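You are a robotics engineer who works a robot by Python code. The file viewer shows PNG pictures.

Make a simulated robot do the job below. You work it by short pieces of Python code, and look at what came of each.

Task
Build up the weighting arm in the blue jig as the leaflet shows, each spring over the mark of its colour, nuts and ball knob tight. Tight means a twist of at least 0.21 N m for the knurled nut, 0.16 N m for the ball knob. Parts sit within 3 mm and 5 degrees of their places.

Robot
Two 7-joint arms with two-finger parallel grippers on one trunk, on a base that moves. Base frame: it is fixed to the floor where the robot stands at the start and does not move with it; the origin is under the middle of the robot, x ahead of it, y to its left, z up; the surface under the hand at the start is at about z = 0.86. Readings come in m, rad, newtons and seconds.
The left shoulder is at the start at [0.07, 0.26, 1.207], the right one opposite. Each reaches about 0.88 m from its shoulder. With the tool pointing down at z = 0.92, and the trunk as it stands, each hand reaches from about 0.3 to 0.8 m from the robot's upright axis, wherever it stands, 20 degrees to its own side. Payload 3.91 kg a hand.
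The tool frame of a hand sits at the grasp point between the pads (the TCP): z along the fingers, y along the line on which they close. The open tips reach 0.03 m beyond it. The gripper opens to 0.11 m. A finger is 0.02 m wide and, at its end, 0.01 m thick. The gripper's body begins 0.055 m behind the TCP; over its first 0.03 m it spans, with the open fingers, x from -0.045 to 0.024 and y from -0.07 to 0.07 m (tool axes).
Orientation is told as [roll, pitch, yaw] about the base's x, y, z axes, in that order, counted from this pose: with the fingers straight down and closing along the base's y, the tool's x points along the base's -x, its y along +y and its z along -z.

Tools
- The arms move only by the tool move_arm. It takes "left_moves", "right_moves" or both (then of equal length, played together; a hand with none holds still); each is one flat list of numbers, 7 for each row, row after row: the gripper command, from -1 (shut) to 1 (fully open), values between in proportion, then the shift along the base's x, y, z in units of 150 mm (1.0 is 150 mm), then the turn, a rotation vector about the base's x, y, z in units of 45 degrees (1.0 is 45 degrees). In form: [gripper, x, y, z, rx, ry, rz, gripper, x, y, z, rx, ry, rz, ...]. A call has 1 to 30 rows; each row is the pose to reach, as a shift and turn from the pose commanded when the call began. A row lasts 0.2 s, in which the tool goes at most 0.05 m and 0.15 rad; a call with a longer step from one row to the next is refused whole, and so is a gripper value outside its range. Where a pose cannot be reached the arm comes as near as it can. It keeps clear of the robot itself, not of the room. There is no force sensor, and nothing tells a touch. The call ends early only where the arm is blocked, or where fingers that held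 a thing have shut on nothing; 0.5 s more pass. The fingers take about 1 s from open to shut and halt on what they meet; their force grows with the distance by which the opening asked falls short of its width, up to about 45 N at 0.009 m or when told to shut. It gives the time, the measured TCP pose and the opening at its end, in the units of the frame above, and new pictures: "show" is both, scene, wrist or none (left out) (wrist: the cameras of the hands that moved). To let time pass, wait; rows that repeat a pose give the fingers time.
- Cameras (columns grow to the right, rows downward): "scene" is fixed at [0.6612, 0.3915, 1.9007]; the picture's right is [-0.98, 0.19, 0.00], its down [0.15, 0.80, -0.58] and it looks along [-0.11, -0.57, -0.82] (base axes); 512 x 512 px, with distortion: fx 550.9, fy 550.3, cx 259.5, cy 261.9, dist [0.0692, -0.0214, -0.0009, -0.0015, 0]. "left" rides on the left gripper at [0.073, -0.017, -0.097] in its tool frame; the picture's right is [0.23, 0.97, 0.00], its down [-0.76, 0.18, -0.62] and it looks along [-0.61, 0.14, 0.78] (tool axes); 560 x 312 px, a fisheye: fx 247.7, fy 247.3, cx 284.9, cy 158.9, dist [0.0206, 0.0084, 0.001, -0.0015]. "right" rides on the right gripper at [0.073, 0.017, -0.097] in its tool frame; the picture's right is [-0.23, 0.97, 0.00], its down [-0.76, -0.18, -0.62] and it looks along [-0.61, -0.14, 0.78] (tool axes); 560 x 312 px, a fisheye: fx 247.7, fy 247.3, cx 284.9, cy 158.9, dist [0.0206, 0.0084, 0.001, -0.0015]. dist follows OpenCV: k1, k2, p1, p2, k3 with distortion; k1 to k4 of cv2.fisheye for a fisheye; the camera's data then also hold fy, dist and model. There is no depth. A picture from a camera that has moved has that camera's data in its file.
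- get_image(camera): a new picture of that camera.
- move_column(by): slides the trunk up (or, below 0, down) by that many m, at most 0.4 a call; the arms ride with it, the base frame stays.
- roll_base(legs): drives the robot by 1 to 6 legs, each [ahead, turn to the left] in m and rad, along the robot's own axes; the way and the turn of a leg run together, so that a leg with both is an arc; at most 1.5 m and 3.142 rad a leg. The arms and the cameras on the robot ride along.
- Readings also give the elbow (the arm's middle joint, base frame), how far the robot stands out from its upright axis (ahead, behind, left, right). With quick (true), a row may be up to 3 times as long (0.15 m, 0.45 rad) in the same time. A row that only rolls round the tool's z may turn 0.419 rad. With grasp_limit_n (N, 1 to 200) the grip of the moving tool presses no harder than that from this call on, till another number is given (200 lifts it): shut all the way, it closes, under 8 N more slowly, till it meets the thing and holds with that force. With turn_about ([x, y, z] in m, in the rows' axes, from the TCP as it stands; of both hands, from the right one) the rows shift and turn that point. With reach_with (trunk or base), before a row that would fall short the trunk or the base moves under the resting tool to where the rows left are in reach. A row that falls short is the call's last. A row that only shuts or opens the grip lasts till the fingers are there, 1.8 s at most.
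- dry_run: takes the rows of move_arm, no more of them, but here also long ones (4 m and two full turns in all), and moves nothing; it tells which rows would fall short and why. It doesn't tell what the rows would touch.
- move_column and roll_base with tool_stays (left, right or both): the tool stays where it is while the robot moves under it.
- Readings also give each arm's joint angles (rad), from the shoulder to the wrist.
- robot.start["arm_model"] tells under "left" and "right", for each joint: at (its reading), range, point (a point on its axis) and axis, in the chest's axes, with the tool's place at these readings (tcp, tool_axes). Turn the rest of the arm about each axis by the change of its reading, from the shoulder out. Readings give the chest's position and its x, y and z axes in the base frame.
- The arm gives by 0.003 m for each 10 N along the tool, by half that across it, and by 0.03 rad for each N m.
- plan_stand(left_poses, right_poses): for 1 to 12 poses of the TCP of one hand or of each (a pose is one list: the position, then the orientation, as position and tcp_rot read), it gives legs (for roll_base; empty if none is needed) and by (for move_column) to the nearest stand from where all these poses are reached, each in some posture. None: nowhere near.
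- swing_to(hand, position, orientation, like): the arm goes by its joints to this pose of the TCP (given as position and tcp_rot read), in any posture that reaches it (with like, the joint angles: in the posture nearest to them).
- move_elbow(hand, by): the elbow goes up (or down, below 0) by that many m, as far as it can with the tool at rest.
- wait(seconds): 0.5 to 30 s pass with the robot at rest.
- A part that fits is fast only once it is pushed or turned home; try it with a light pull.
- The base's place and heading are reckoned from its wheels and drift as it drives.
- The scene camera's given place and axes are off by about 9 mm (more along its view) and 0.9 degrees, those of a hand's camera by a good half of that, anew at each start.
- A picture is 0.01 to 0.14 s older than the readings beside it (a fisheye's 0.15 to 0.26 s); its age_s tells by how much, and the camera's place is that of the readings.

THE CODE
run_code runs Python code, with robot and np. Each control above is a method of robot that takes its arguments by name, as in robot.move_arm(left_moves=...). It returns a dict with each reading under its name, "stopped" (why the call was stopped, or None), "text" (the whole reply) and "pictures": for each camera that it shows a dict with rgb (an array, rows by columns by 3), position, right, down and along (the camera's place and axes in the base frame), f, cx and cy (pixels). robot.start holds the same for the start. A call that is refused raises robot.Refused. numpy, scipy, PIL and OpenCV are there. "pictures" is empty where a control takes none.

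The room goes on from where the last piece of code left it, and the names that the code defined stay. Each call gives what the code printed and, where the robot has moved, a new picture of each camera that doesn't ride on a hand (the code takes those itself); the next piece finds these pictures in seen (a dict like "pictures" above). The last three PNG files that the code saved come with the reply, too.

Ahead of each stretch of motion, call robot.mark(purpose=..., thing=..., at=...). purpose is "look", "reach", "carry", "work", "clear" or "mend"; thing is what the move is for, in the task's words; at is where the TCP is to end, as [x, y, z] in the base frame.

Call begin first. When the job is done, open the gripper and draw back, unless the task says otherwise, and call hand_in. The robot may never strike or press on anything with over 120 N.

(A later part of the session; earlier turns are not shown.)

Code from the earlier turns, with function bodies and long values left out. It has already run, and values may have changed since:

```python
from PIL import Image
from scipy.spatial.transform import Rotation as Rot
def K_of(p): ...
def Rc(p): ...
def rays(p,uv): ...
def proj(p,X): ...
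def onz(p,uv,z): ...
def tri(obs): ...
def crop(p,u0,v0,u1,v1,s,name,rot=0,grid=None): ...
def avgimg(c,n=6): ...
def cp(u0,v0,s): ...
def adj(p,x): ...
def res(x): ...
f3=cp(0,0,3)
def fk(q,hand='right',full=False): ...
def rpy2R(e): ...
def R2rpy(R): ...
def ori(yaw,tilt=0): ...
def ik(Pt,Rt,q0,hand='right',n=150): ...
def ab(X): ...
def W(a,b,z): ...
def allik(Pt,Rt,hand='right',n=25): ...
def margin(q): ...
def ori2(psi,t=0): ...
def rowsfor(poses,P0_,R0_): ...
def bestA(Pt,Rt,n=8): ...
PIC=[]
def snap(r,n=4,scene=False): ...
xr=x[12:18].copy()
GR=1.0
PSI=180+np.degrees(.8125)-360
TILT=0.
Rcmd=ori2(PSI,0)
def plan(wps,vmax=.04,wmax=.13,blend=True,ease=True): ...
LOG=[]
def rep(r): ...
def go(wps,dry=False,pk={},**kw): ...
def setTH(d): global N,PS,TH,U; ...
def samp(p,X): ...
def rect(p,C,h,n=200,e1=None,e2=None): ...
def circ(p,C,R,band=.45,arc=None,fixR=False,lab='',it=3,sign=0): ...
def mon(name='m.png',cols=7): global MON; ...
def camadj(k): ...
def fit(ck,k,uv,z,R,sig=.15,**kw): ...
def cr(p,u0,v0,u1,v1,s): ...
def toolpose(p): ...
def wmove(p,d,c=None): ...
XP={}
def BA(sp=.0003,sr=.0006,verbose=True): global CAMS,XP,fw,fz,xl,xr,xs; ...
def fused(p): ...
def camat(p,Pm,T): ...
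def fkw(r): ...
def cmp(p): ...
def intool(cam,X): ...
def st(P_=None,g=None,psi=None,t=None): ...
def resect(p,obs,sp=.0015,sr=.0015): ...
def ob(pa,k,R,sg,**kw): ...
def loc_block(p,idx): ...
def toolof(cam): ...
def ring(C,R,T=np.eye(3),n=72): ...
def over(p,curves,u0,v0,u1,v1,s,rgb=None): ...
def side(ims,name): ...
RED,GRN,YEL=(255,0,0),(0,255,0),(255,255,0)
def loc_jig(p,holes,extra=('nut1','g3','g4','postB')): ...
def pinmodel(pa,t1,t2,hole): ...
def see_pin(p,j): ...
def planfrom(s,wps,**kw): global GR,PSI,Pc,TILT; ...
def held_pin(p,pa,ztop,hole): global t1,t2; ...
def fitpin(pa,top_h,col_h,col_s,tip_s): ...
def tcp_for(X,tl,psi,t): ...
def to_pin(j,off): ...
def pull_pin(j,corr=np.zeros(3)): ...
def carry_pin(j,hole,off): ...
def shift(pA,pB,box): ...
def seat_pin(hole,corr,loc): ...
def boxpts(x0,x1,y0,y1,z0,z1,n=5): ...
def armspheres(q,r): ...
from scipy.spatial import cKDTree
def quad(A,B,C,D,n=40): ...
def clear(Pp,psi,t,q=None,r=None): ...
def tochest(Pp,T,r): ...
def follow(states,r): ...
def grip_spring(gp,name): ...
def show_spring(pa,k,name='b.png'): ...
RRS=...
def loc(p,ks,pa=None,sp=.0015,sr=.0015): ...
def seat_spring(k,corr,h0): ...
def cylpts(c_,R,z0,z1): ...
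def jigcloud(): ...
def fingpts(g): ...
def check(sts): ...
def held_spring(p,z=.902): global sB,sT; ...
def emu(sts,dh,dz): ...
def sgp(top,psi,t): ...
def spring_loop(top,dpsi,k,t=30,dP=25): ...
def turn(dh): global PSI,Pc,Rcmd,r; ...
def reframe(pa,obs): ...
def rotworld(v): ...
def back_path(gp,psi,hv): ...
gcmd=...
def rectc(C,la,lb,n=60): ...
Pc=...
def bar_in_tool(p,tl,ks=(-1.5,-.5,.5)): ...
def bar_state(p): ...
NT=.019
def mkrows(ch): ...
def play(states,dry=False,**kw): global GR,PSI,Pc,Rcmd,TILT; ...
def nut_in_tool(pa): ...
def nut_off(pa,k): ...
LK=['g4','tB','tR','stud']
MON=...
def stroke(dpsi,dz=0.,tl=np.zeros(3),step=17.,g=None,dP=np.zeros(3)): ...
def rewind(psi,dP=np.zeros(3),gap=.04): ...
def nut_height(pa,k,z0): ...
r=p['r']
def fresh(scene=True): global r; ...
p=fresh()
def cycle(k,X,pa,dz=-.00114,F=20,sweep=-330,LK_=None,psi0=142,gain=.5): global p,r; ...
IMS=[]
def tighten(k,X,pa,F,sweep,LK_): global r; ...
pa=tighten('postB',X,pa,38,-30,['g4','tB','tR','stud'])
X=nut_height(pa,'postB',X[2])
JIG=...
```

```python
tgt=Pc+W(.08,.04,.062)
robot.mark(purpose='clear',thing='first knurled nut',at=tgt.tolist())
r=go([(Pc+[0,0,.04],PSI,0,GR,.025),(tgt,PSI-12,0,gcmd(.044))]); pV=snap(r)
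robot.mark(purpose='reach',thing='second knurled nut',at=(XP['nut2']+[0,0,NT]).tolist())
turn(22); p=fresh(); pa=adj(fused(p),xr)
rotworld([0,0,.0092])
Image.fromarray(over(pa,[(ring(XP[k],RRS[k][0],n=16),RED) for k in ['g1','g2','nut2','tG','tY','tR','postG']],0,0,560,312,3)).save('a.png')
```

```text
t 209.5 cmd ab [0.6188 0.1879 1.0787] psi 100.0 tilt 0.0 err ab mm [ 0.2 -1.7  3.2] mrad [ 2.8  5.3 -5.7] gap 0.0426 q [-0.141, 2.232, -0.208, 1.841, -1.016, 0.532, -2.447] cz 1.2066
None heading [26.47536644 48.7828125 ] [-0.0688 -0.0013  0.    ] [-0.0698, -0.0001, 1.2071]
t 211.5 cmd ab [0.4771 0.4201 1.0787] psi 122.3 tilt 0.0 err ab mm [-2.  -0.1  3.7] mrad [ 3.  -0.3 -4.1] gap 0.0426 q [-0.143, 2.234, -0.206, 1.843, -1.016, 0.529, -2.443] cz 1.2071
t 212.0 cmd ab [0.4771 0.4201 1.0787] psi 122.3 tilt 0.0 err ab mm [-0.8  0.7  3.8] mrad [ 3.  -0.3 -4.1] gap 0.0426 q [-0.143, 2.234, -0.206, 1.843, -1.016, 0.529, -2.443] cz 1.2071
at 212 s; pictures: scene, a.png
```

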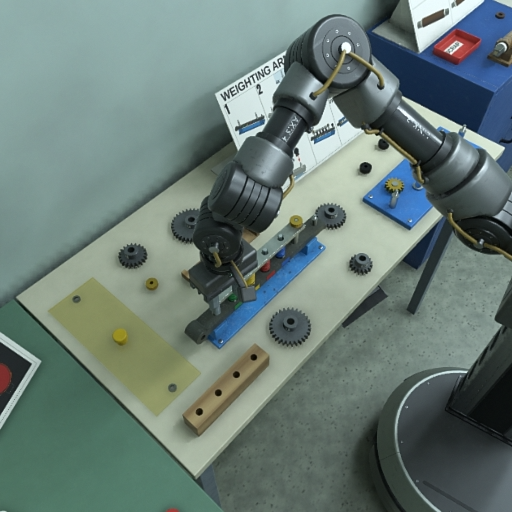

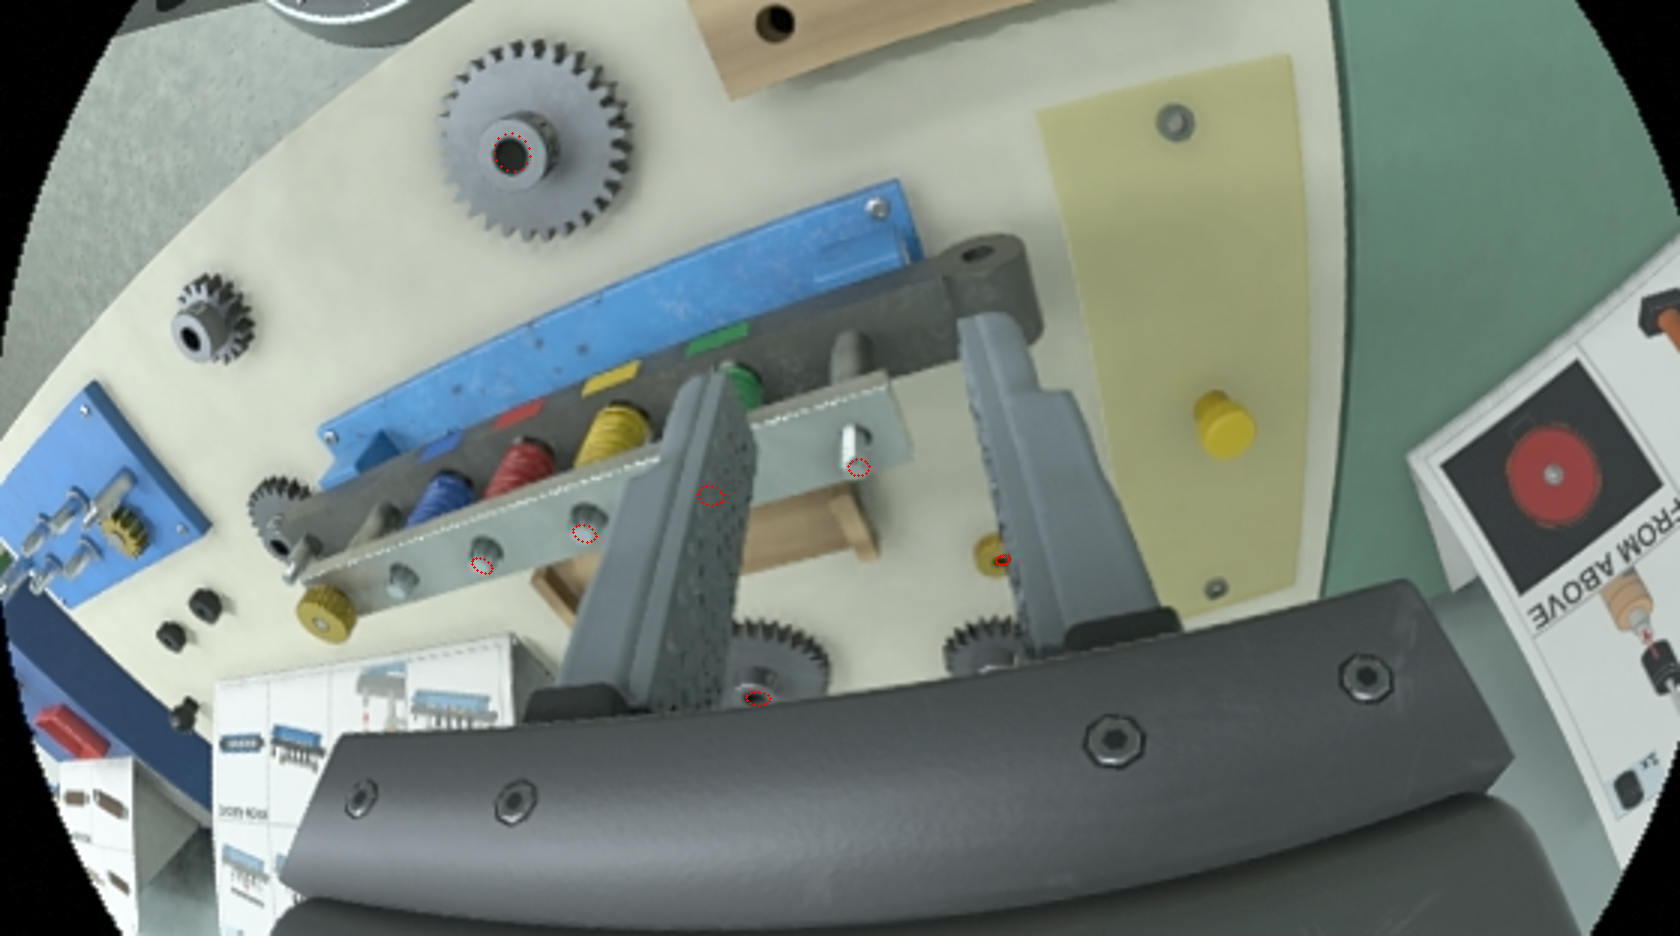

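```python
gp=XP['nut2']+W(.001,0,NT); g=gcmd(.044); psiN=116
wps=[(gp+W(-.05,0,.15),psiN+2,0,g),(gp+[0,0,.085],psiN,0,g),(gp+[0,0,.022],psiN,0,g,.025)]
if check(plan(wps+[(gp,psiN,0,g)])):
    robot.mark(purpose='reach',thing='second knurled nut',at=gp.tolist())
    r=go(wps); p=fresh(); pa=adj(fused(p),xr); cmp(p)
    Image.fromarray(over(pa,[(ring(XP['nut2'],.014,n=30),RED),(ring(XP['g2'],.008,n=30),RED)],0,0,560,312,2)).save('a.png')
    C,R=circ(pa,XP['nut2'],.0043,sign=1,band=.6,it=4); print(ab(C-XP['nut2']),R,intool(pa,C),proj(pa,C)); mon()
```

```text
{'leaf': 0.267, 'wall': 0.152, 'cab': 0.891, 'low': 0.947, 'armleaf': 0.301} jig body 0.071 fingers 0.034 end q [-1.1   1.96 -0.08  0.83 -0.54  0.84 -2.76] ikerr 0.0001 11
every row is in reach
t 214.6 cmd ab [0.722  0.4217 0.9139] psi 116.0 tilt 0.0 err ab mm [1.6 1.3 2.8] mrad [ 0.1 -4.1 -2. ] gap 0.0426 q [-0.956, 2.005, -0.323, 0.909, -0.379, 0.876, -2.616] cz 1.2067
t 215.1 cmd ab [0.722  0.4217 0.9139] psi 116.0 tilt 0.0 err ab mm [1.4 1.4 3.1] mrad [ 2.1 -4.5 -2. ] gap 0.0426 q [-0.953, 2.005, -0.325, 0.909, -0.379, 0.874, -2.616] cz 1.2066
   cam [1.4 1.4 2.9] [ 1.2 -2.5  0.7]
   tcp [1.4 1.4 3.1] [ 2.1 -4.5 -2. ]
   fk  [1.3 1.2 2.5] [ 3.3 -3.8 -2.9]
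[ 0.00185604 -0.00312324  0.        ] 0.004274610204683993 [-0.00062988 -0.00406616  0.04300074] [[277.51319077 119.7855891 ]]
at 215 s; pictures: scene, a.png, m.png
```

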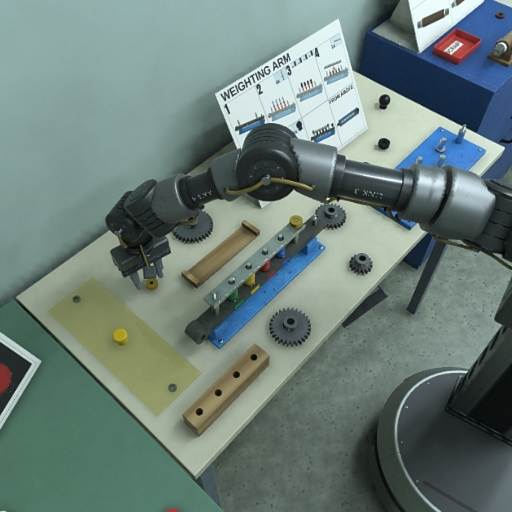

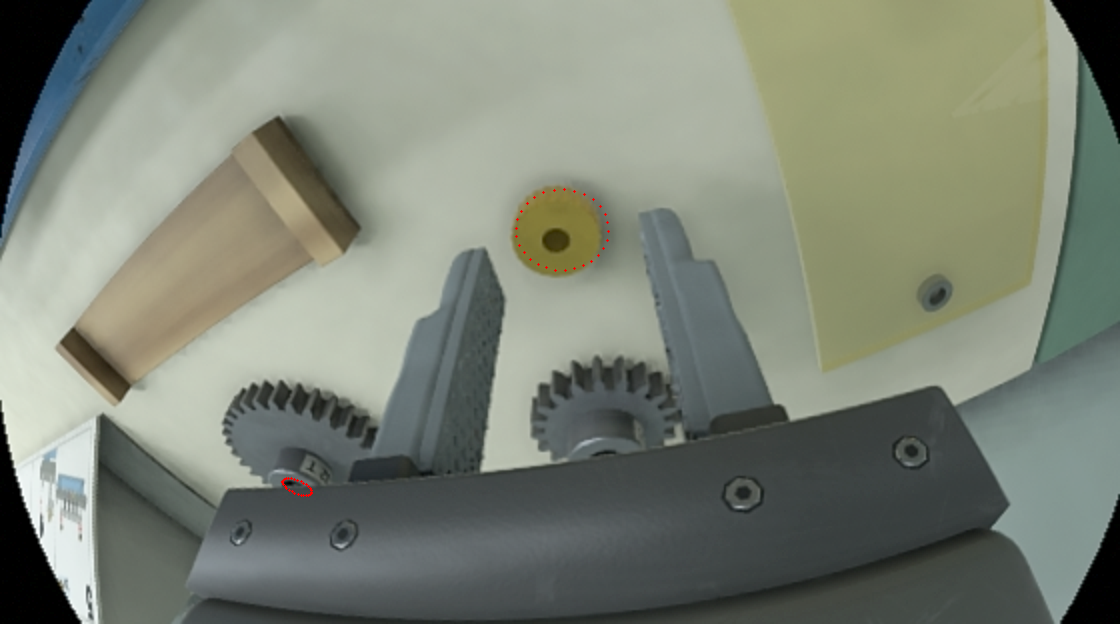

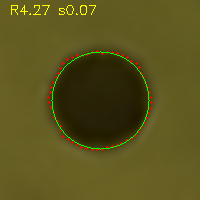

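```python
Pc=Pc+W(.0003,.0008,.003); p['cmd']=(Pc.copy(),Rcmd.copy()); pa=adj(fused(p),xr)
C,R=circ(pa,C,.0043,sign=1); d=intool(pa,C); print(d,ab(C-XP['nut2']))
rotworld([0,0,-.003])
tgt=Pc+Rcmd@(d-[0,-.0004,NT])
sts=plan([(Pc+Rcmd@((d-[0,-.0004,0])*[1,1,0])-[0,0,.008],PSI,0,g,.009),(tgt,PSI,0,gcmd(.038),.009)]); print(play(sts,dry=True))
r=play(sts+[st(tgt,gcmd(.038)),st(tgt,-1)],grasp_limit_n=20); p=snap(r); pa=adj(fused(p),xr)
C,R=circ(pa,C,.0043,sign=1,band=.6,it=4); nT=intool(pa,C); print(R,nT,proj(pa,C)); MON=[]
Image.fromarray(over(pa,[(ring(C,.0135,n=40),RED),(ring(C-[0,0,.01],.0135,n=40),YEL)],230,85,340,175,9)).save('a.png')
```

```text
[-0.00117461 -0.00422801  0.04400205] [ 0.00245855 -0.0031268   0.        ]
every row is in reach
t 217.5 cmd ab [0.7214 0.4207 0.8919] psi 116.0 tilt 0.0 err ab mm [-1.7  0.7  2.8] mrad [ 0.6 -2.2 -2. ] gap 0.0272 q [-1.031, 1.984, -0.274, 0.906, -0.337, 0.848, -2.592] cz 1.2067
0.0042786854502013735 [-0.00152263 -0.00047968  0.02012671] [[283.59656422 140.84296969]]
at 218 s; pictures: scene, a.png
```

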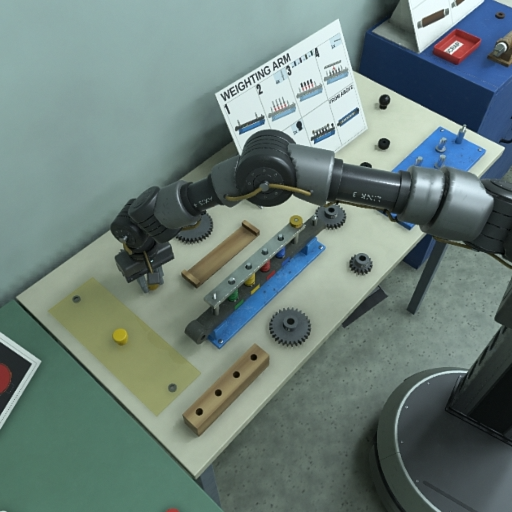

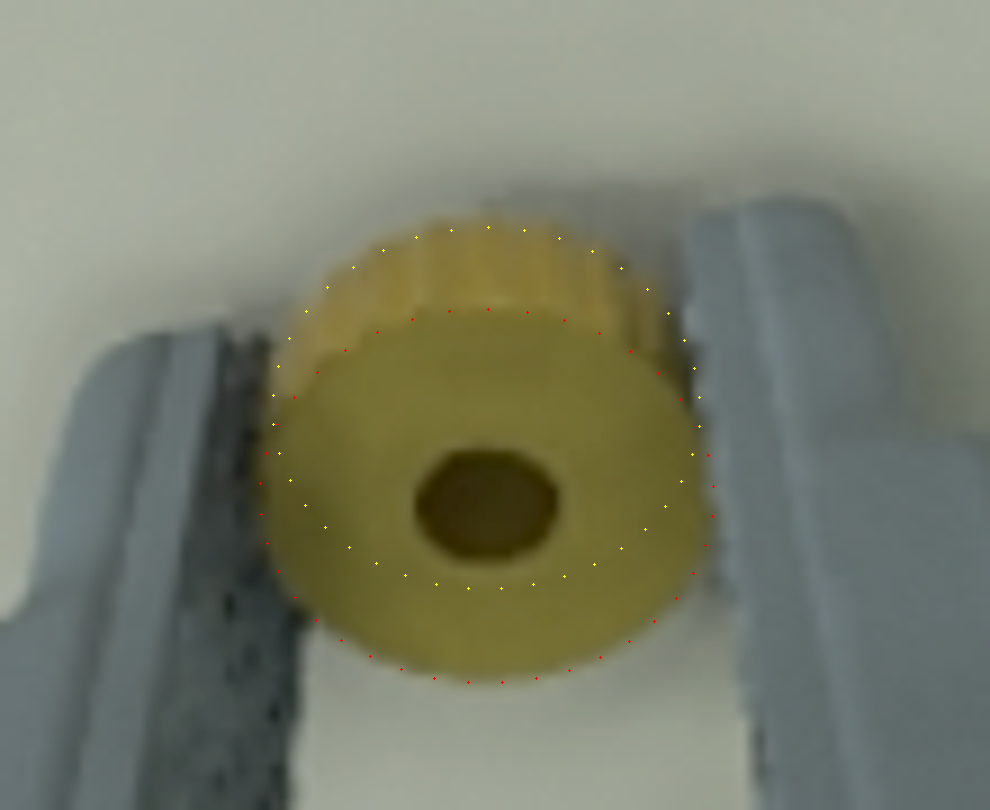

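```python
nB=nT+[0,0,.015]; psi0=141.
hov=tcp_for(XP['postG']+[0,0,.030],nB,psi0,0)
wps=[(Pc+[0,0,.03],PSI,0,-1,.022),(Pc+W(-.04,0,.13),PSI+8,0,-1),(hov+W(.05,.006,.005),psi0-3,0,-1),(hov+[0,0,.004],psi0,0,-1,.025),(hov,psi0,0,-1,.008)]
if check(plan(wps)):
    robot.mark(purpose='carry',thing='second knurled nut',at=(hov-[0,0,.038]).tolist())
    r=go(wps); p=fresh(); pa=adj(fused(p),xr)
    Image.fromarray(over(pa,[(ring(XP[k],.004,n=12),RED) for k in ['postG','tG','tY','tR','g1','g2']],0,0,560,312,3)).save('a.png')
    Image.fromarray(over(pa,[],245,65,325,170,9)).save('b.png')
```

```text
{'leaf': 0.266, 'wall': 0.152, 'cab': 0.871, 'low': 0.957, 'armleaf': 0.296} jig body 0.074 fingers 0.035 end q [-0.22  2.4  -0.61  1.79 -0.53  0.62 -2.78] ikerr 0.0002 11
every row is in reach
t 220.2 cmd ab [0.5361 0.3978 1.0638] psi 141.0 tilt 0.0 err ab mm [-0.2 -2.2  1.8] mrad [ 0.2 -1.  -4.3] gap 0.0271 q [-0.222, 2.414, -0.625, 1.806, -0.51, 0.616, -2.766] cz 1.2071
t 220.7 cmd ab [0.5361 0.3978 1.0638] psi 141.0 tilt 0.0 err ab mm [-0.7 -2.2  2. ] mrad [ 0.2 -1.  -4.3] gap 0.0271 q [-0.222, 2.414, -0.623, 1.805, -0.51, 0.616, -2.765] cz 1.2071
at 221 s; pictures: scene, a.png, b.png
```

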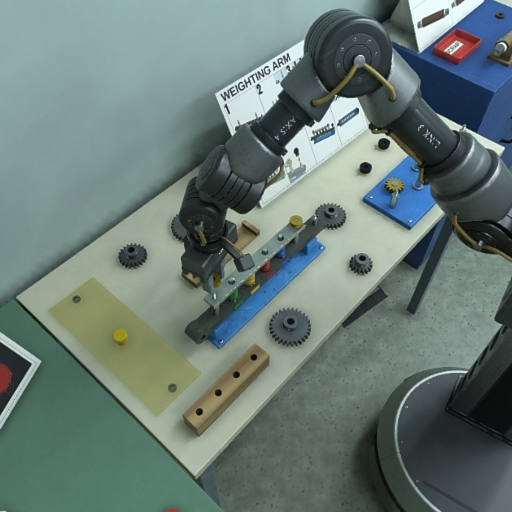

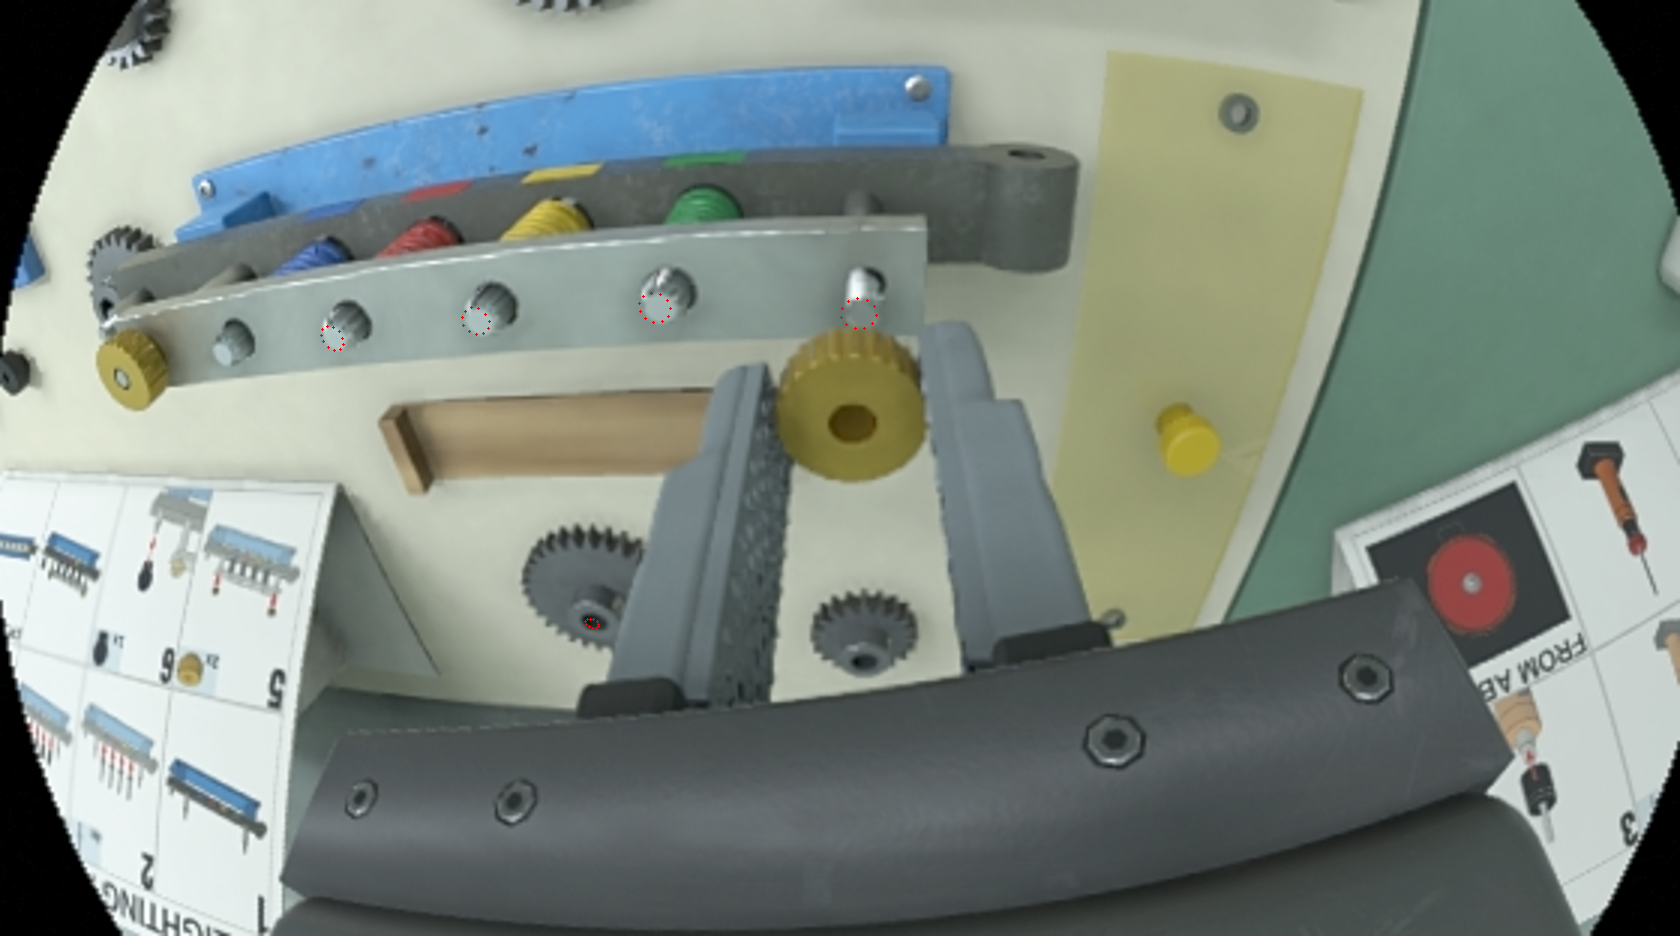

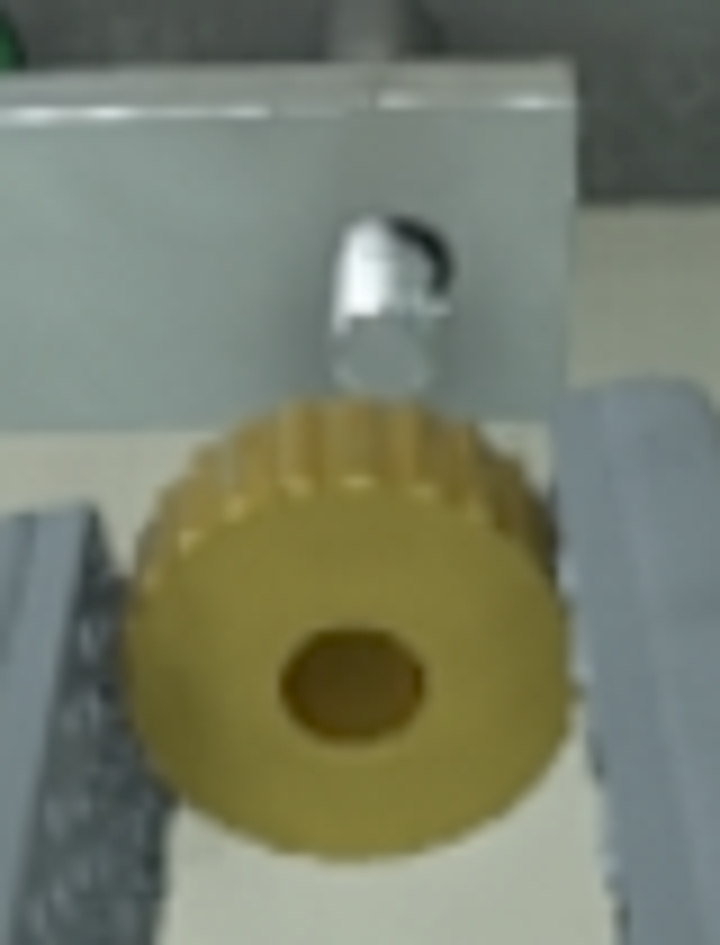

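```python
pa=adj(fused(p),xr)
for it in range(2):
    MON=[]
    pa=resect(p,[(XP['postG'],np.array([286.9,104.2]),.2),ob(pa,'g2',.008,.4,sign=1)]+[ob(pa,k,RRS[k][0],.6,**RRS[k][2]) for k in ['postG','tG','tY','tR','tB']]+[(XP['postB'],np.array(f3(122,378)),.6)])
for k in ['tG','tY','tR']:
    C,_=circ(pa,XP[k],RRS[k][0],**RRS[k][2]); print(k,(ab(C-XP[k])*1e3).round(2)); XP[k]=C; MON.pop()
Y=tri([(pa,f3(1191,449)),(CAMS['S'],f3(360,1005))])[0]; XP['yk'],Ry=circ(pa,Y,.015,band=.2,arc=(70,290)); RRS['yk']=(Ry,.4,dict(band=.2,arc=(70,290),fixR=True)); print(ab(XP['yk']),Ry)
nT=nut_in_tool(pa); nB=nT+[0,0,.015]; d=nut_off(pa,'postG')
r=go([(Pc-d*[1,1,0]-[0,0,.01],PSI,0,-1,.009),(Pc-d+[0,0,.002],PSI,0,-1,.008)]); p=fresh()
LG=['tG','tY','tR','yk']
pa=loc(p,LG); d=nut_off(pa,'postG'); mon()
```

```text
resect cost 3.4 d [-0.4  -0.71  0.58] [-0.4 -0.5  0. ] true-cmd [-0.97 -2.29  1.55] [ 0.1  0.1 -4.4]
resect cost 3.6 d [-0.37 -0.8   0.49] [-0.4 -0.6  0.1] true-cmd [-0.94 -2.38  1.46] [ 0.1  0.1 -4.4]
tG [0.11 0.46 0.  ]
tY [ 0.07 -0.03  0.  ]
tR [-0.03 -0.39  0.  ]
[0.66395138 0.5575201  0.8862643 ] 0.013963139428772078
nut in tool [-1.52 -0.43 20.13] R 4.30 [[283.68 140.82]]
nut bottom - post top [-0.96 -2.34 31.46]
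t 222.2 cmd ab [0.537  0.4002 1.0343] psi 141.0 tilt 0.0 err ab mm [-0.8 -1.2  0.9] mrad [ 2.2 -0.5 -4.3] gap 0.0271 q [-0.274, 2.363, -0.604, 1.803, -0.494, 0.555, -2.756] cz 1.2071
t 222.7 cmd ab [0.537  0.4002 1.0343] psi 141.0 tilt 0.0 err ab mm [-1.3 -1.3  0.5] mrad [ 0.2 -1.  -4.3] gap 0.0271 q [-0.274, 2.363, -0.604, 1.803, -0.494, 0.553, -2.756] cz 1.2071
resect cost 0.7 d [-1.24 -0.57 -0.36] [-0.4  0.4  0. ] true-cmd [-1.5  -1.14 -0.35] [-0.7 -1.  -4.4]
resect cost 0.6 d [-1.24 -0.57 -0.35] [-0.4  0.3  0. ] true-cmd [-1.5  -1.14 -0.34] [-0.7 -1.  -4.4]
nut bottom - post top [-0.53  1.21  0.2 ]
at 223 s; pictures: scene, m.png
```

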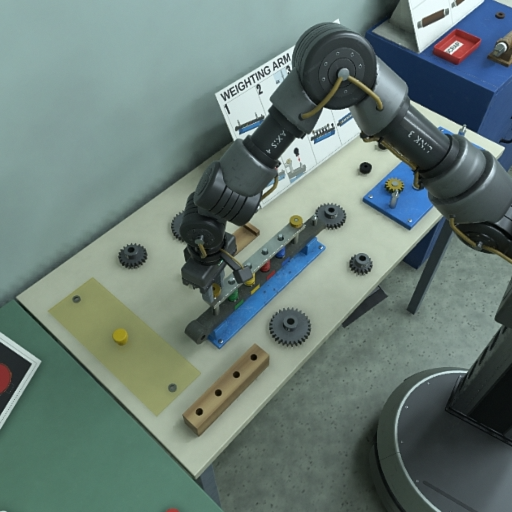

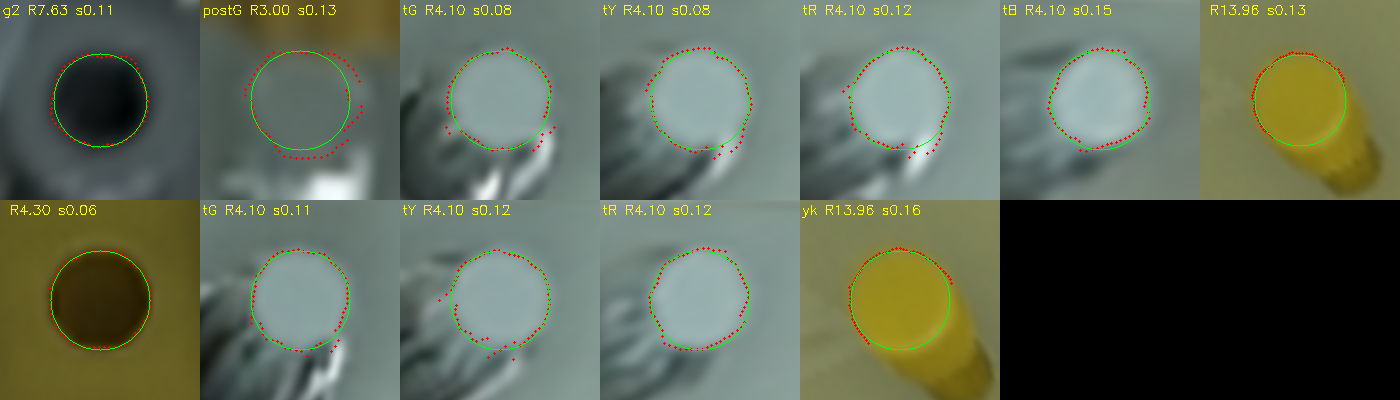

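```python
corr=-d*[1,1,0]
r=play([st(Pc+corr),st(Pc+corr+[0,0,-.002]),st(Pc+corr+[0,0,-.0048])]); p=fresh(); pa=loc(p,LG); t=nut_in_tool(pa); d=nut_off(pa,'postG'); MON=[]
if d[2]<-.003 and abs(t[0]-nT[0])<.0004:
    r=play([st(Pc+[0,0,-.003]),st(Pc+[0,0,-.0098-d[2]])]); p=fresh(); pa=loc(p,LG); t=nut_in_tool(pa); d=nut_off(pa,'postG'); MON=[]
Image.fromarray(over(pa,[(ring(XP['postG'],.003,n=16),RED)],245,85,325,170,8)).save('b.png')
print(play(stroke(-325,-.001,nT),dry=True))
```

```text
t 223.5 cmd ab [0.5376 0.399  1.0295] psi 141.0 tilt 0.0 err ab mm [-1.4 -0.8  5.6] mrad [ 2.6 -2.5 -4.3] gap 0.0271 q [-0.278, 2.36, -0.604, 1.801, -0.494, 0.553, -2.758] cz 1.2075
t 224.0 cmd ab [0.5376 0.399  1.0295] psi 141.0 tilt 0.0 err ab mm [-1.3 -0.9  5.6] mrad [ 2.6 -2.5 -4.3] gap 0.0271 q [-0.276, 2.36, -0.606, 1.801, -0.492, 0.553, -2.758] cz 1.2074
resect cost 0.6 d [-0.65  0.33  1.21] [-0.4  0.2  0.1] true-cmd [-1.83 -0.71  4.31] [ 1.6 -1.2 -3.9]
resect cost 0.7 d [-0.67  0.32  1.21] [-0.4  0.2  0.1] true-cmd [-1.85 -0.72  4.32] [ 1.6 -1.2 -3.9]
nut in tool [-1.52 -0.48 20.13] R 4.29 [[283.59 140.84]]
nut bottom - post top [-0.34  0.5   0.06]
every row is in reach
at 224 s; pictures: scene, b.png
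```

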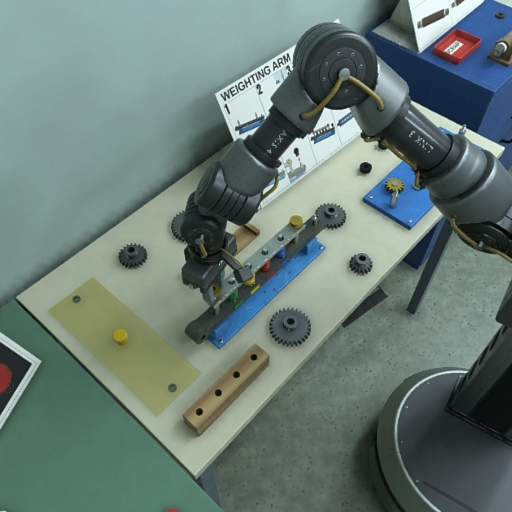

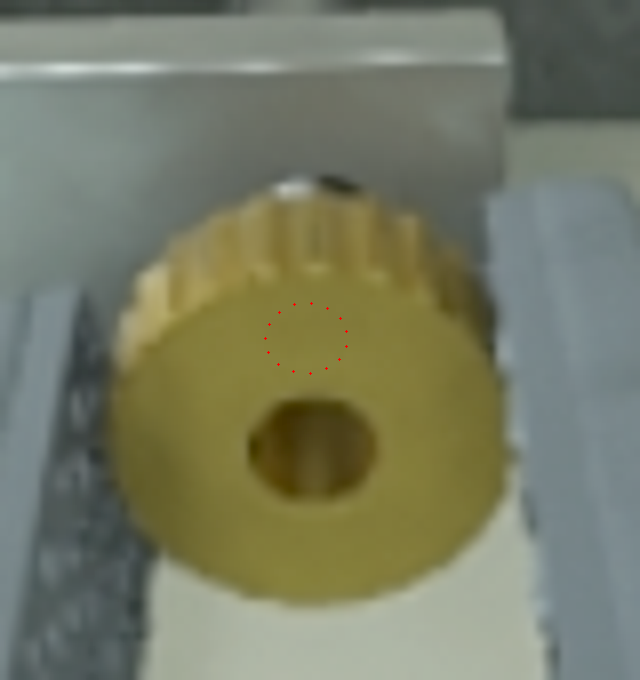

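```python
robot.mark(purpose='mend',thing='second knurled nut, caught on the post tip',at=(Pc-[0,0,.005]).tolist())
r=play([st(Pc+W(0,0,.003)),st(Pc+W(.0005,-.0002,.0046))]); p=fresh(); pa=loc(p,LG); t=nut_in_tool(pa); d=nut_off(pa,'postG'); MON=[]
```

```text
t 224.9 cmd ab [0.5381 0.3988 1.0341] psi 141.0 tilt 0.0 err ab mm [-2.5 -0.2  0.4] mrad [ 0.2 -1.  -5.3] gap 0.0271 q [-0.272, 2.363, -0.606, 1.803, -0.494, 0.555, -2.758] cz 1.2068
t 225.4 cmd ab [0.5381 0.3988 1.0341] psi 141.0 tilt 0.0 err ab mm [-2.4  0.1  0.4] mrad [ 0.   0.  -5.3] gap 0.0271 q [-0.272, 2.363, -0.606, 1.803, -0.494, 0.555, -2.758] cz 1.2069
resect cost 0.3 d [-0.04 -0.22 -0.31] [-0.3  0.2  0.4] true-cmd [-1.24 -0.13  0.09] [-0.4  0.2 -5.3]
resect cost 0.3 d [-0.04 -0.21 -0.3 ] [-0.3  0.2  0.4] true-cmd [-1.25 -0.12  0.11] [-0.4  0.2 -5.3]
nut in tool [-1.55 -0.41 20.13] R 4.31 [[283.73 140.86]]
nut bottom - post top [0.72 0.83 0.45]
at 225 s; pictures: scene
```

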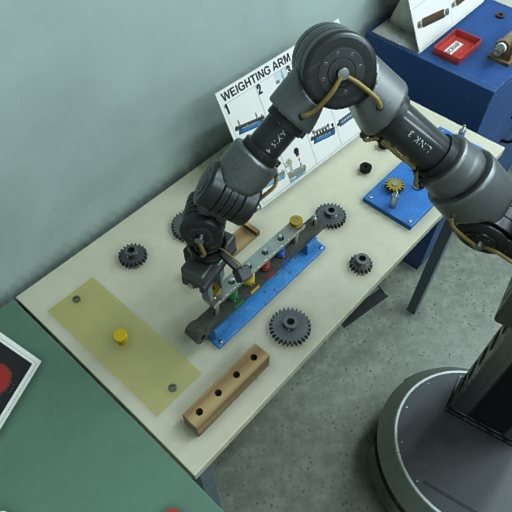

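```python
r=play([st(Pc+W(-.0004,-.001,.0003))]); p=fresh(); pa=loc(p,LG); d=nut_off(pa,'postG'); MON=[]
if np.linalg.norm(ab(d)[:2]-[.0002,0])<.0005:
    r=play([st(Pc+[0,0,-.0015]),st(Pc+[0,0,-.004])]); p=fresh(); pa=loc(p,LG); t=nut_in_tool(pa); d=nut_off(pa,'postG'); MON=[]
```

```text
t 225.9 cmd ab [0.5377 0.3978 1.0344] psi 141.0 tilt 0.0 err ab mm [-0.2  0.2 -0.1] mrad [ 0.   0.  -5.3] gap 0.0271 q [-0.271, 2.361, -0.609, 1.803, -0.494, 0.555, -2.759] cz 1.2069
t 226.4 cmd ab [0.5377 0.3978 1.0344] psi 141.0 tilt 0.0 err ab mm [-0.2  0.4 -0.1] mrad [ 0.   0.  -5.3] gap 0.0271 q [-0.271, 2.361, -0.609, 1.803, -0.494, 0.555, -2.759] cz 1.2069
resect cost 0.2 d [-0.27 -0.    0.13] [-0.3  0.1 -0.1] true-cmd [-0.38  0.28 -0.26] [-0.5 -0.  -4.9]
resect cost 0.2 d [-0.28  0.    0.14] [-0.3  0.1 -0.2] true-cmd [-0.39  0.28 -0.25] [-0.5 -0.  -5. ]
nut bottom - post top [1.18 0.23 0.39]
at 226 s; pictures: scene
```

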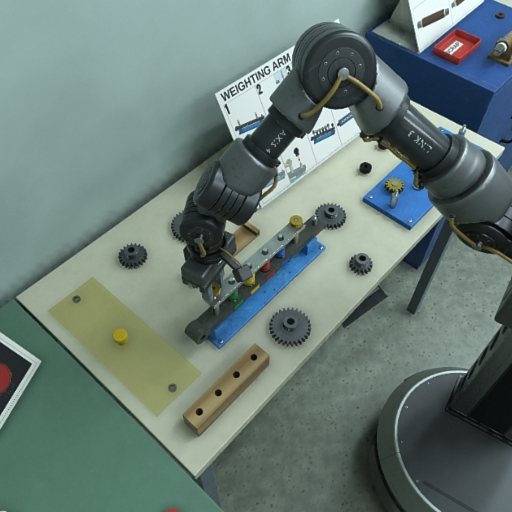

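```python
n=len(PIC); ids=[i for i,q in enumerate(PIC) if abs(q['r']['time_s']-146.3)<.06 or abs(q['r']['time_s']-144.7)<.06]+list(range(n-4,n)); print(ids)
ims=[]
for i in ids:
    crop(PIC[i],262,85,316,118,11,'/workdir/t_.jpg',grid=5); ims.append(np.array(Image.open('/workdir/t_.jpg')))
Image.fromarray(np.vstack([np.hstack(ims[:3]),np.hstack(ims[3:])])).save('a.png')
for i in ids[2:]:
    pa_=loc(PIC[i],LG+['tB'],sp=.003); MON=[]; nut_off(pa_,'postG')
```

```text
[57, 58, 77, 78, 79, 80]
resect cost 0.5 d [-1.19 -0.63 -0.46] [-0.3  0.3  0.3] true-cmd [-1.46 -1.2  -0.45] [-0.6 -1.  -4.1]
resect cost 0.5 d [-1.19 -0.62 -0.44] [-0.3  0.3  0.3] true-cmd [-1.45 -1.19 -0.43] [-0.6 -1.1 -4.1]
nut bottom - post top [-0.48  1.16  0.11]
resect cost 0.4 d [-0.67  0.36  1.25] [-0.4  0.2  0.3] true-cmd [-1.84 -0.68  4.35] [ 1.6 -1.3 -3.7]
resect cost 0.5 d [-0.68  0.34  1.23] [-0.4  0.2  0.3] true-cmd [-1.86 -0.69  4.34] [ 1.5 -1.2 -3.7]
nut bottom - post top [-0.35  0.52  0.08]
resect cost 0.5 d [ 0.05 -0.31 -0.45] [-0.2  0.2  0.7] true-cmd [-1.16 -0.21 -0.05] [-0.2  0.1 -5. ]
resect cost 0.4 d [ 0.05 -0.3  -0.44] [-0.1  0.1  0.7] true-cmd [-1.15 -0.21 -0.04] [-0.2  0.1 -5.1]
nut bottom - post top [0.81 0.75 0.3 ]
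resect cost 0.3 d [-0.21 -0.05  0.04] [-0.1  0.1  0. ] true-cmd [-0.32  0.23 -0.35] [-0.3 -0.1 -4.7]
resect cost 0.3 d [-0.22 -0.05  0.04] [-0.1  0.1  0. ] true-cmd [-0.33  0.23 -0.35] [-0.3 -0.1 -4.8]
nut bottom - post top [1.24 0.18 0.29]
at 226 s; pictures: a.png
```

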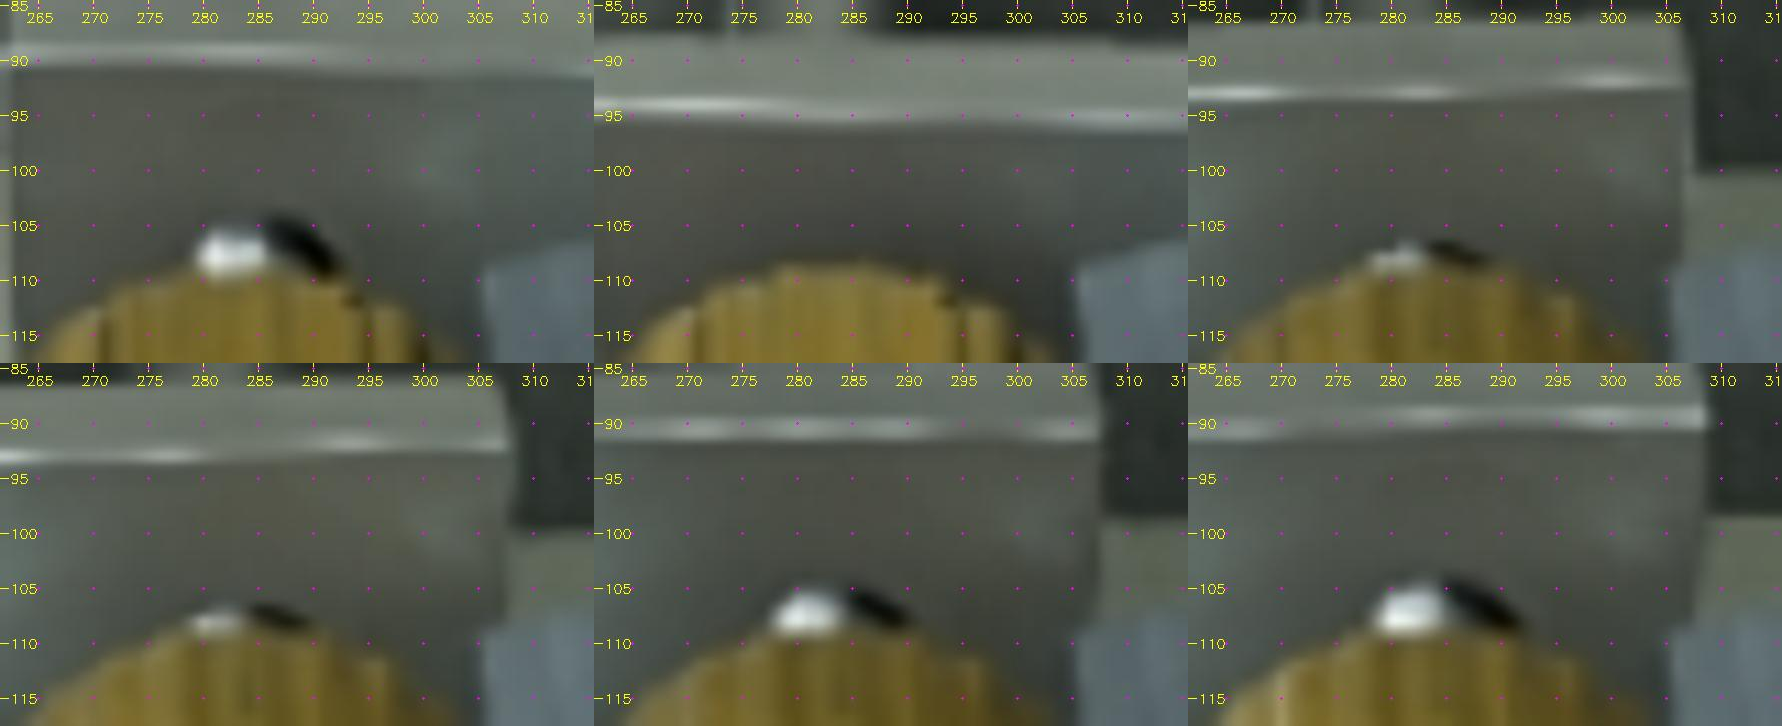

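```python
r=play([st(Pc+W(-.0004,-.0001,-.0004)),st(Pc+W(-.0008,-.0002,-.0012)),st(Pc+W(-.0008,-.0002,-.003))]); p=fresh(); pa=loc(p,LG); t=nut_in_tool(pa); d=nut_off(pa,'postG'); MON=[]
```

```text
t 227.4 cmd ab [0.5369 0.3976 1.0314] psi 141.0 tilt 0.0 err ab mm [-0.   0.2  0.2] mrad [ 0.2 -1.  -5.3] gap 0.0271 q [-0.274, 2.358, -0.606, 1.808, -0.492, 0.543, -2.756] cz 1.2074
t 227.9 cmd ab [0.5369 0.3976 1.0314] psi 141.0 tilt 0.0 err ab mm [-0.   0.2  0.2] mrad [ 0.2 -1.  -5.3] gap 0.0271 q [-0.274, 2.358, -0.606, 1.808, -0.492, 0.543, -2.756] cz 1.2075
resect cost 0.4 d [-0.75  0.06 -0.67] [-0.3  0.1 -0.1] true-cmd [-0.45  0.11 -0.65] [ 0.6 -0.7 -4.6]
resect cost 0.4 d [-0.75  0.06 -0.65] [-0.2  0.1 -0.1] true-cmd [-0.45  0.11 -0.63] [ 0.6 -0.7 -4.6]
nut in tool [-1.52 -0.45 20.13] R 4.29 [[283.65 140.83]]
nut bottom - post top [ 0.34 -0.1  -2.99]
at 228 s; pictures: scene
```

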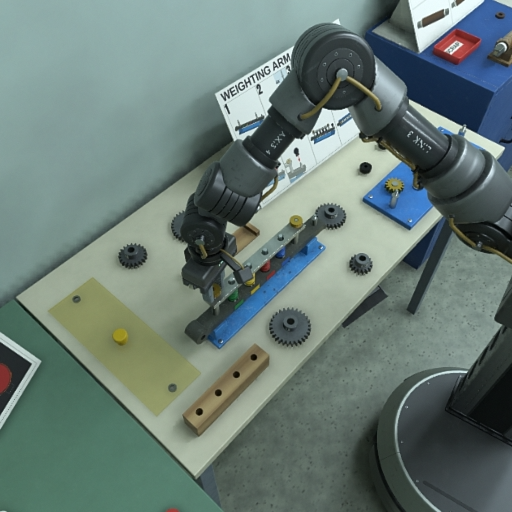

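```python
robot.mark(purpose='work',thing='second knurled nut',at=(Pc-[0,0,.013]).tolist())
D=np.array([0,0,-.0065]); tl=nT*[.8,1,1]
sts=[st(Pc+D/2),st(Pc+D)]+[s+np.r_[D,0,0,0] for s in stroke(-320,-.001,tl,step=20)]
txt=play(sts,dry=True); print(txt); assert 'every' in txt
r=play(sts); pE=snap(r)
g_=gcmd(.04); play([st(g=g_)]+stroke(148-PSI,g=g_,step=23,dP=Rcmd@(tl*[1,1,0]))); p=fresh()
pa=loc(p,LG); X=nut_height(pa,'postG',1.004); mon()
side([over(pE,[],245,85,325,170,8),over(pa,[(ring(XP['postG'],.003,n=16),RED)],245,85,325,170,8)],'b.png')
```

```text
every row is in reach
t 232.2 cmd ab [0.5371 0.3967 1.0239] psi -179.0 tilt 0.0 err ab mm [-0.5 -0.4 -1.3] mrad [-0.2  1.4 -6.5] gap 0.0267 q [-0.019, 1.962, -0.241, 1.73, -1.25, 0.347, 2.583] cz 1.2082
t 236.4 cmd ab [0.5382 0.3974 1.0239] psi 148.0 tilt 0.0 err ab mm [-1.7 -0.8  1.4] mrad [ 0.9  0.3 -6.5] gap 0.0404 q [-0.346, 2.41, -0.679, 1.812, -0.328, 0.55, -2.827] cz 1.2076
t 236.9 cmd ab [0.5382 0.3974 1.0239] psi 148.0 tilt 0.0 err ab mm [-1.8 -0.6  1.4] mrad [ 0.9  0.3 -8.5] gap 0.0404 q [-0.346, 2.41, -0.679, 1.812, -0.328, 0.55, -2.824] cz 1.2076
resect cost 0.4 d [-0.13  0.19 -0.5 ] [-0.5  0.3 -0. ] true-cmd [-0.54 -0.51 -0.15] [-0.   1.5 -7. ]
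resect cost 0.3 d [-0.14  0.2  -0.48] [-0.5  0.3 -0.1] true-cmd [-0.54 -0.5  -0.13] [ 0.   1.4 -7. ]
nut top [-0.    0.    4.74] z 1.0034 in tool [-0.36  0.72 20.39] [[285.26 138.37]]
at 237 s; pictures: scene, m.png, b.png
```

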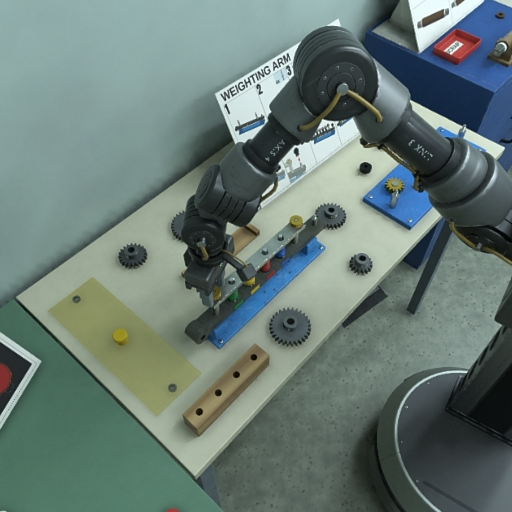

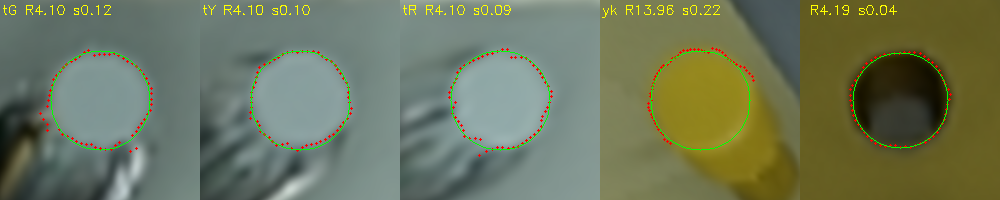

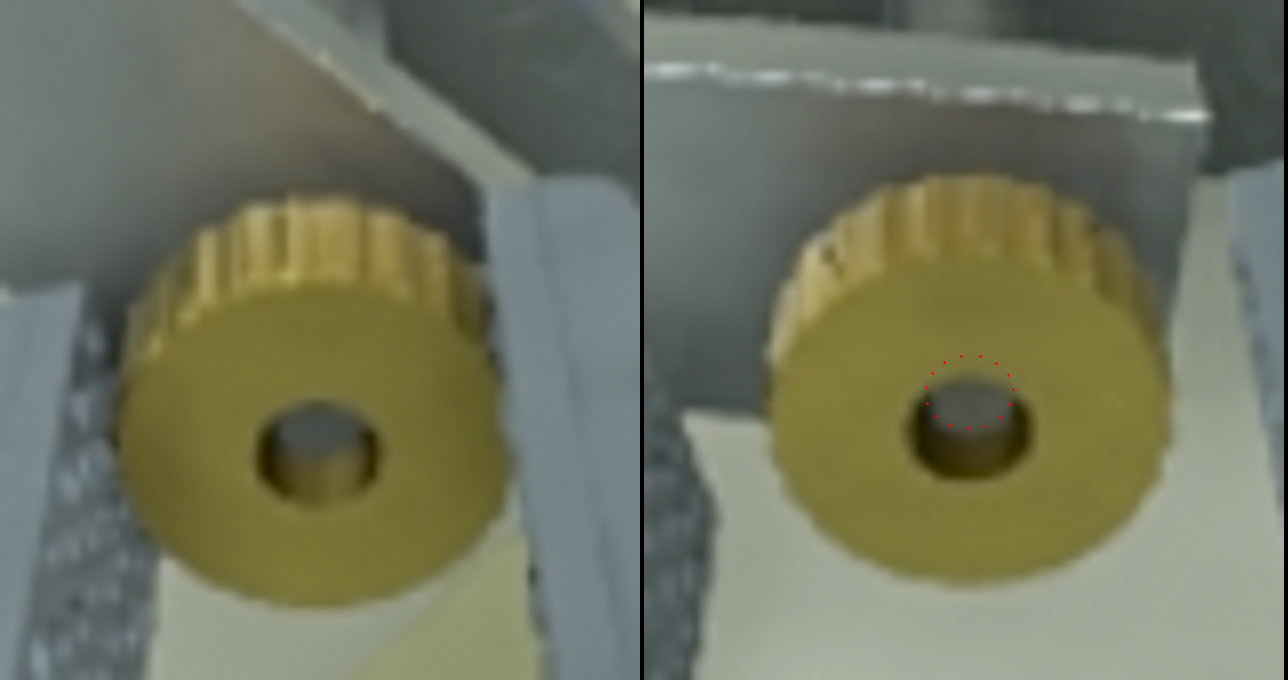

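```python
txt=play(stroke(-334),dry=True); print(txt); sw=-334 if 'every' in txt else -326
IMS=[]
for it in range(3):
    z0=X[2]; X,pa,lagy=cycle('postG',X,pa,sweep=sw,LK_=LG,psi0=148)
    if lagy>.004 or r['stopped'] or z0-X[2]<.0004: break
side(IMS,'b.png')
```

```text
every row is in reach
t 242.1 cmd ab [0.5382 0.3974 1.0221] psi -186.0 tilt 0.0 err ab mm [-1.3  1.3  1.1] mrad [  3.5  -0.7 -11.3] gap 0.0268 q [-0.016, 1.957, -0.237, 1.726, -1.255, 0.342, 2.705] cz 1.2086
t 246.3 cmd ab [0.5382 0.3974 1.0221] psi 148.0 tilt 0.0 err ab mm [-0.7  0.1 -0.6] mrad [-0.3  0.9  0.5] gap 0.0378 q [-0.365, 2.424, -0.695, 1.815, -0.288, 0.55, -2.815] cz 1.2073
t 246.8 cmd ab [0.5382 0.3974 1.0221] psi 148.0 tilt 0.0 err ab mm [-0.9  0.1 -0.5] mrad [-1.6  1.5 -4.5] gap 0.0378 q [-0.365, 2.424, -0.695, 1.815, -0.29, 0.55, -2.812] cz 1.2073
resect cost 0.8 d [-1.25 -0.7   0.58] [-0.5  0.3  0.1] true-cmd [-1.57 -0.78  0.26] [-1.9  1.3 -2.9]
resect cost 0.8 d [-1.25 -0.7   0.58] [-0.5  0.3  0.1] true-cmd [-1.57 -0.79  0.25] [-1.9  1.3 -2.9]
nut top [-0.02  0.15  3.29] z 1.002 in tool [-1.47  0.82 20.39] [[285.94 140.01]]
t 251.7 cmd ab [0.5386 0.3982 1.0203] psi -186.0 tilt 0.0 err ab mm [-1.7 -0.3  0.9] mrad [-2.9  4.2 -9.3] gap 0.0268 q [-0.04, 1.972, -0.243, 1.723, -1.229, 0.36, 2.707] cz 1.2074
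t 255.9 cmd ab [0.5386 0.3982 1.0203] psi 148.0 tilt 0.0 err ab mm [-0.7  0.5 -0.7] mrad [ 2.8  1.  -4.5] gap 0.0376 q [-0.365, 2.412, -0.686, 1.81, -0.3, 0.543, -2.819] cz 1.2074
t 256.4 cmd ab [0.5386 0.3982 1.0203] psi 148.0 tilt 0.0 err ab mm [-0.7  0.7 -0.7] mrad [ 3.8  1.4 -6.5] gap 0.0376 q [-0.365, 2.41, -0.686, 1.81, -0.302, 0.543, -2.815] cz 1.2074
resect cost 0.4 d [-0.62 -0.31 -0.11] [-0.5  0.2 -0. ] true-cmd [-0.72 -0.42 -0.55] [ 2.1  1.4 -7. ]
resect cost 0.4 d [-0.62 -0.3  -0.11] [-0.5  0.2 -0. ] true-cmd [-0.72 -0.42 -0.55] [ 2.1  1.4 -7. ]
nut top [-0.    0.01  2.07] z 1.0007 in tool [ 0.25 -0.06 18.97] [[283.56 139.24]]
t 261.2 cmd ab [0.5386 0.3982 1.0191] psi -186.0 tilt 0.0 err ab mm [-0.8  0.7  0.9] mrad [ 2.1  2.2 -7.3] gap 0.0265 q [-0.033, 1.965, -0.25, 1.724, -1.225, 0.349, 2.705] cz 1.2072
t 265.6 cmd ab [0.5386 0.3982 1.0191] psi 148.0 tilt 0.0 err ab mm [-0.1 -1.   0.2] mrad [ 0.3  2.2 -3.5] gap 0.0376 q [-0.386, 2.428, -0.705, 1.81, -0.257, 0.546, -2.805] cz 1.2073
t 266.1 cmd ab [0.5386 0.3982 1.0191] psi 148.0 tilt 0.0 err ab mm [ 0.  -1.2  0.1] mrad [ 0.3  2.2 -3.5] gap 0.0376 q [-0.387, 2.426, -0.705, 1.81, -0.257, 0.546, -2.803] cz 1.2073
resect cost 1.1 d [-0.34 -0.24 -0.96] [-0.7  0.2 -0.4] true-cmd [-0.23 -1.03 -0.87] [-1.2  2.4 -3.7]
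resect cost 1.0 d [-0.33 -0.24 -0.94] [-0.7  0.2 -0.4] true-cmd [-0.22 -1.03 -0.86] [-1.1  2.4 -3.7]
nut top [-0.    0.02  1.19] z 0.9999 in tool [ 0.46  0.74 18.41] [[284.95 139.2 ]]
at 266 s; pictures: scene, b.png
```

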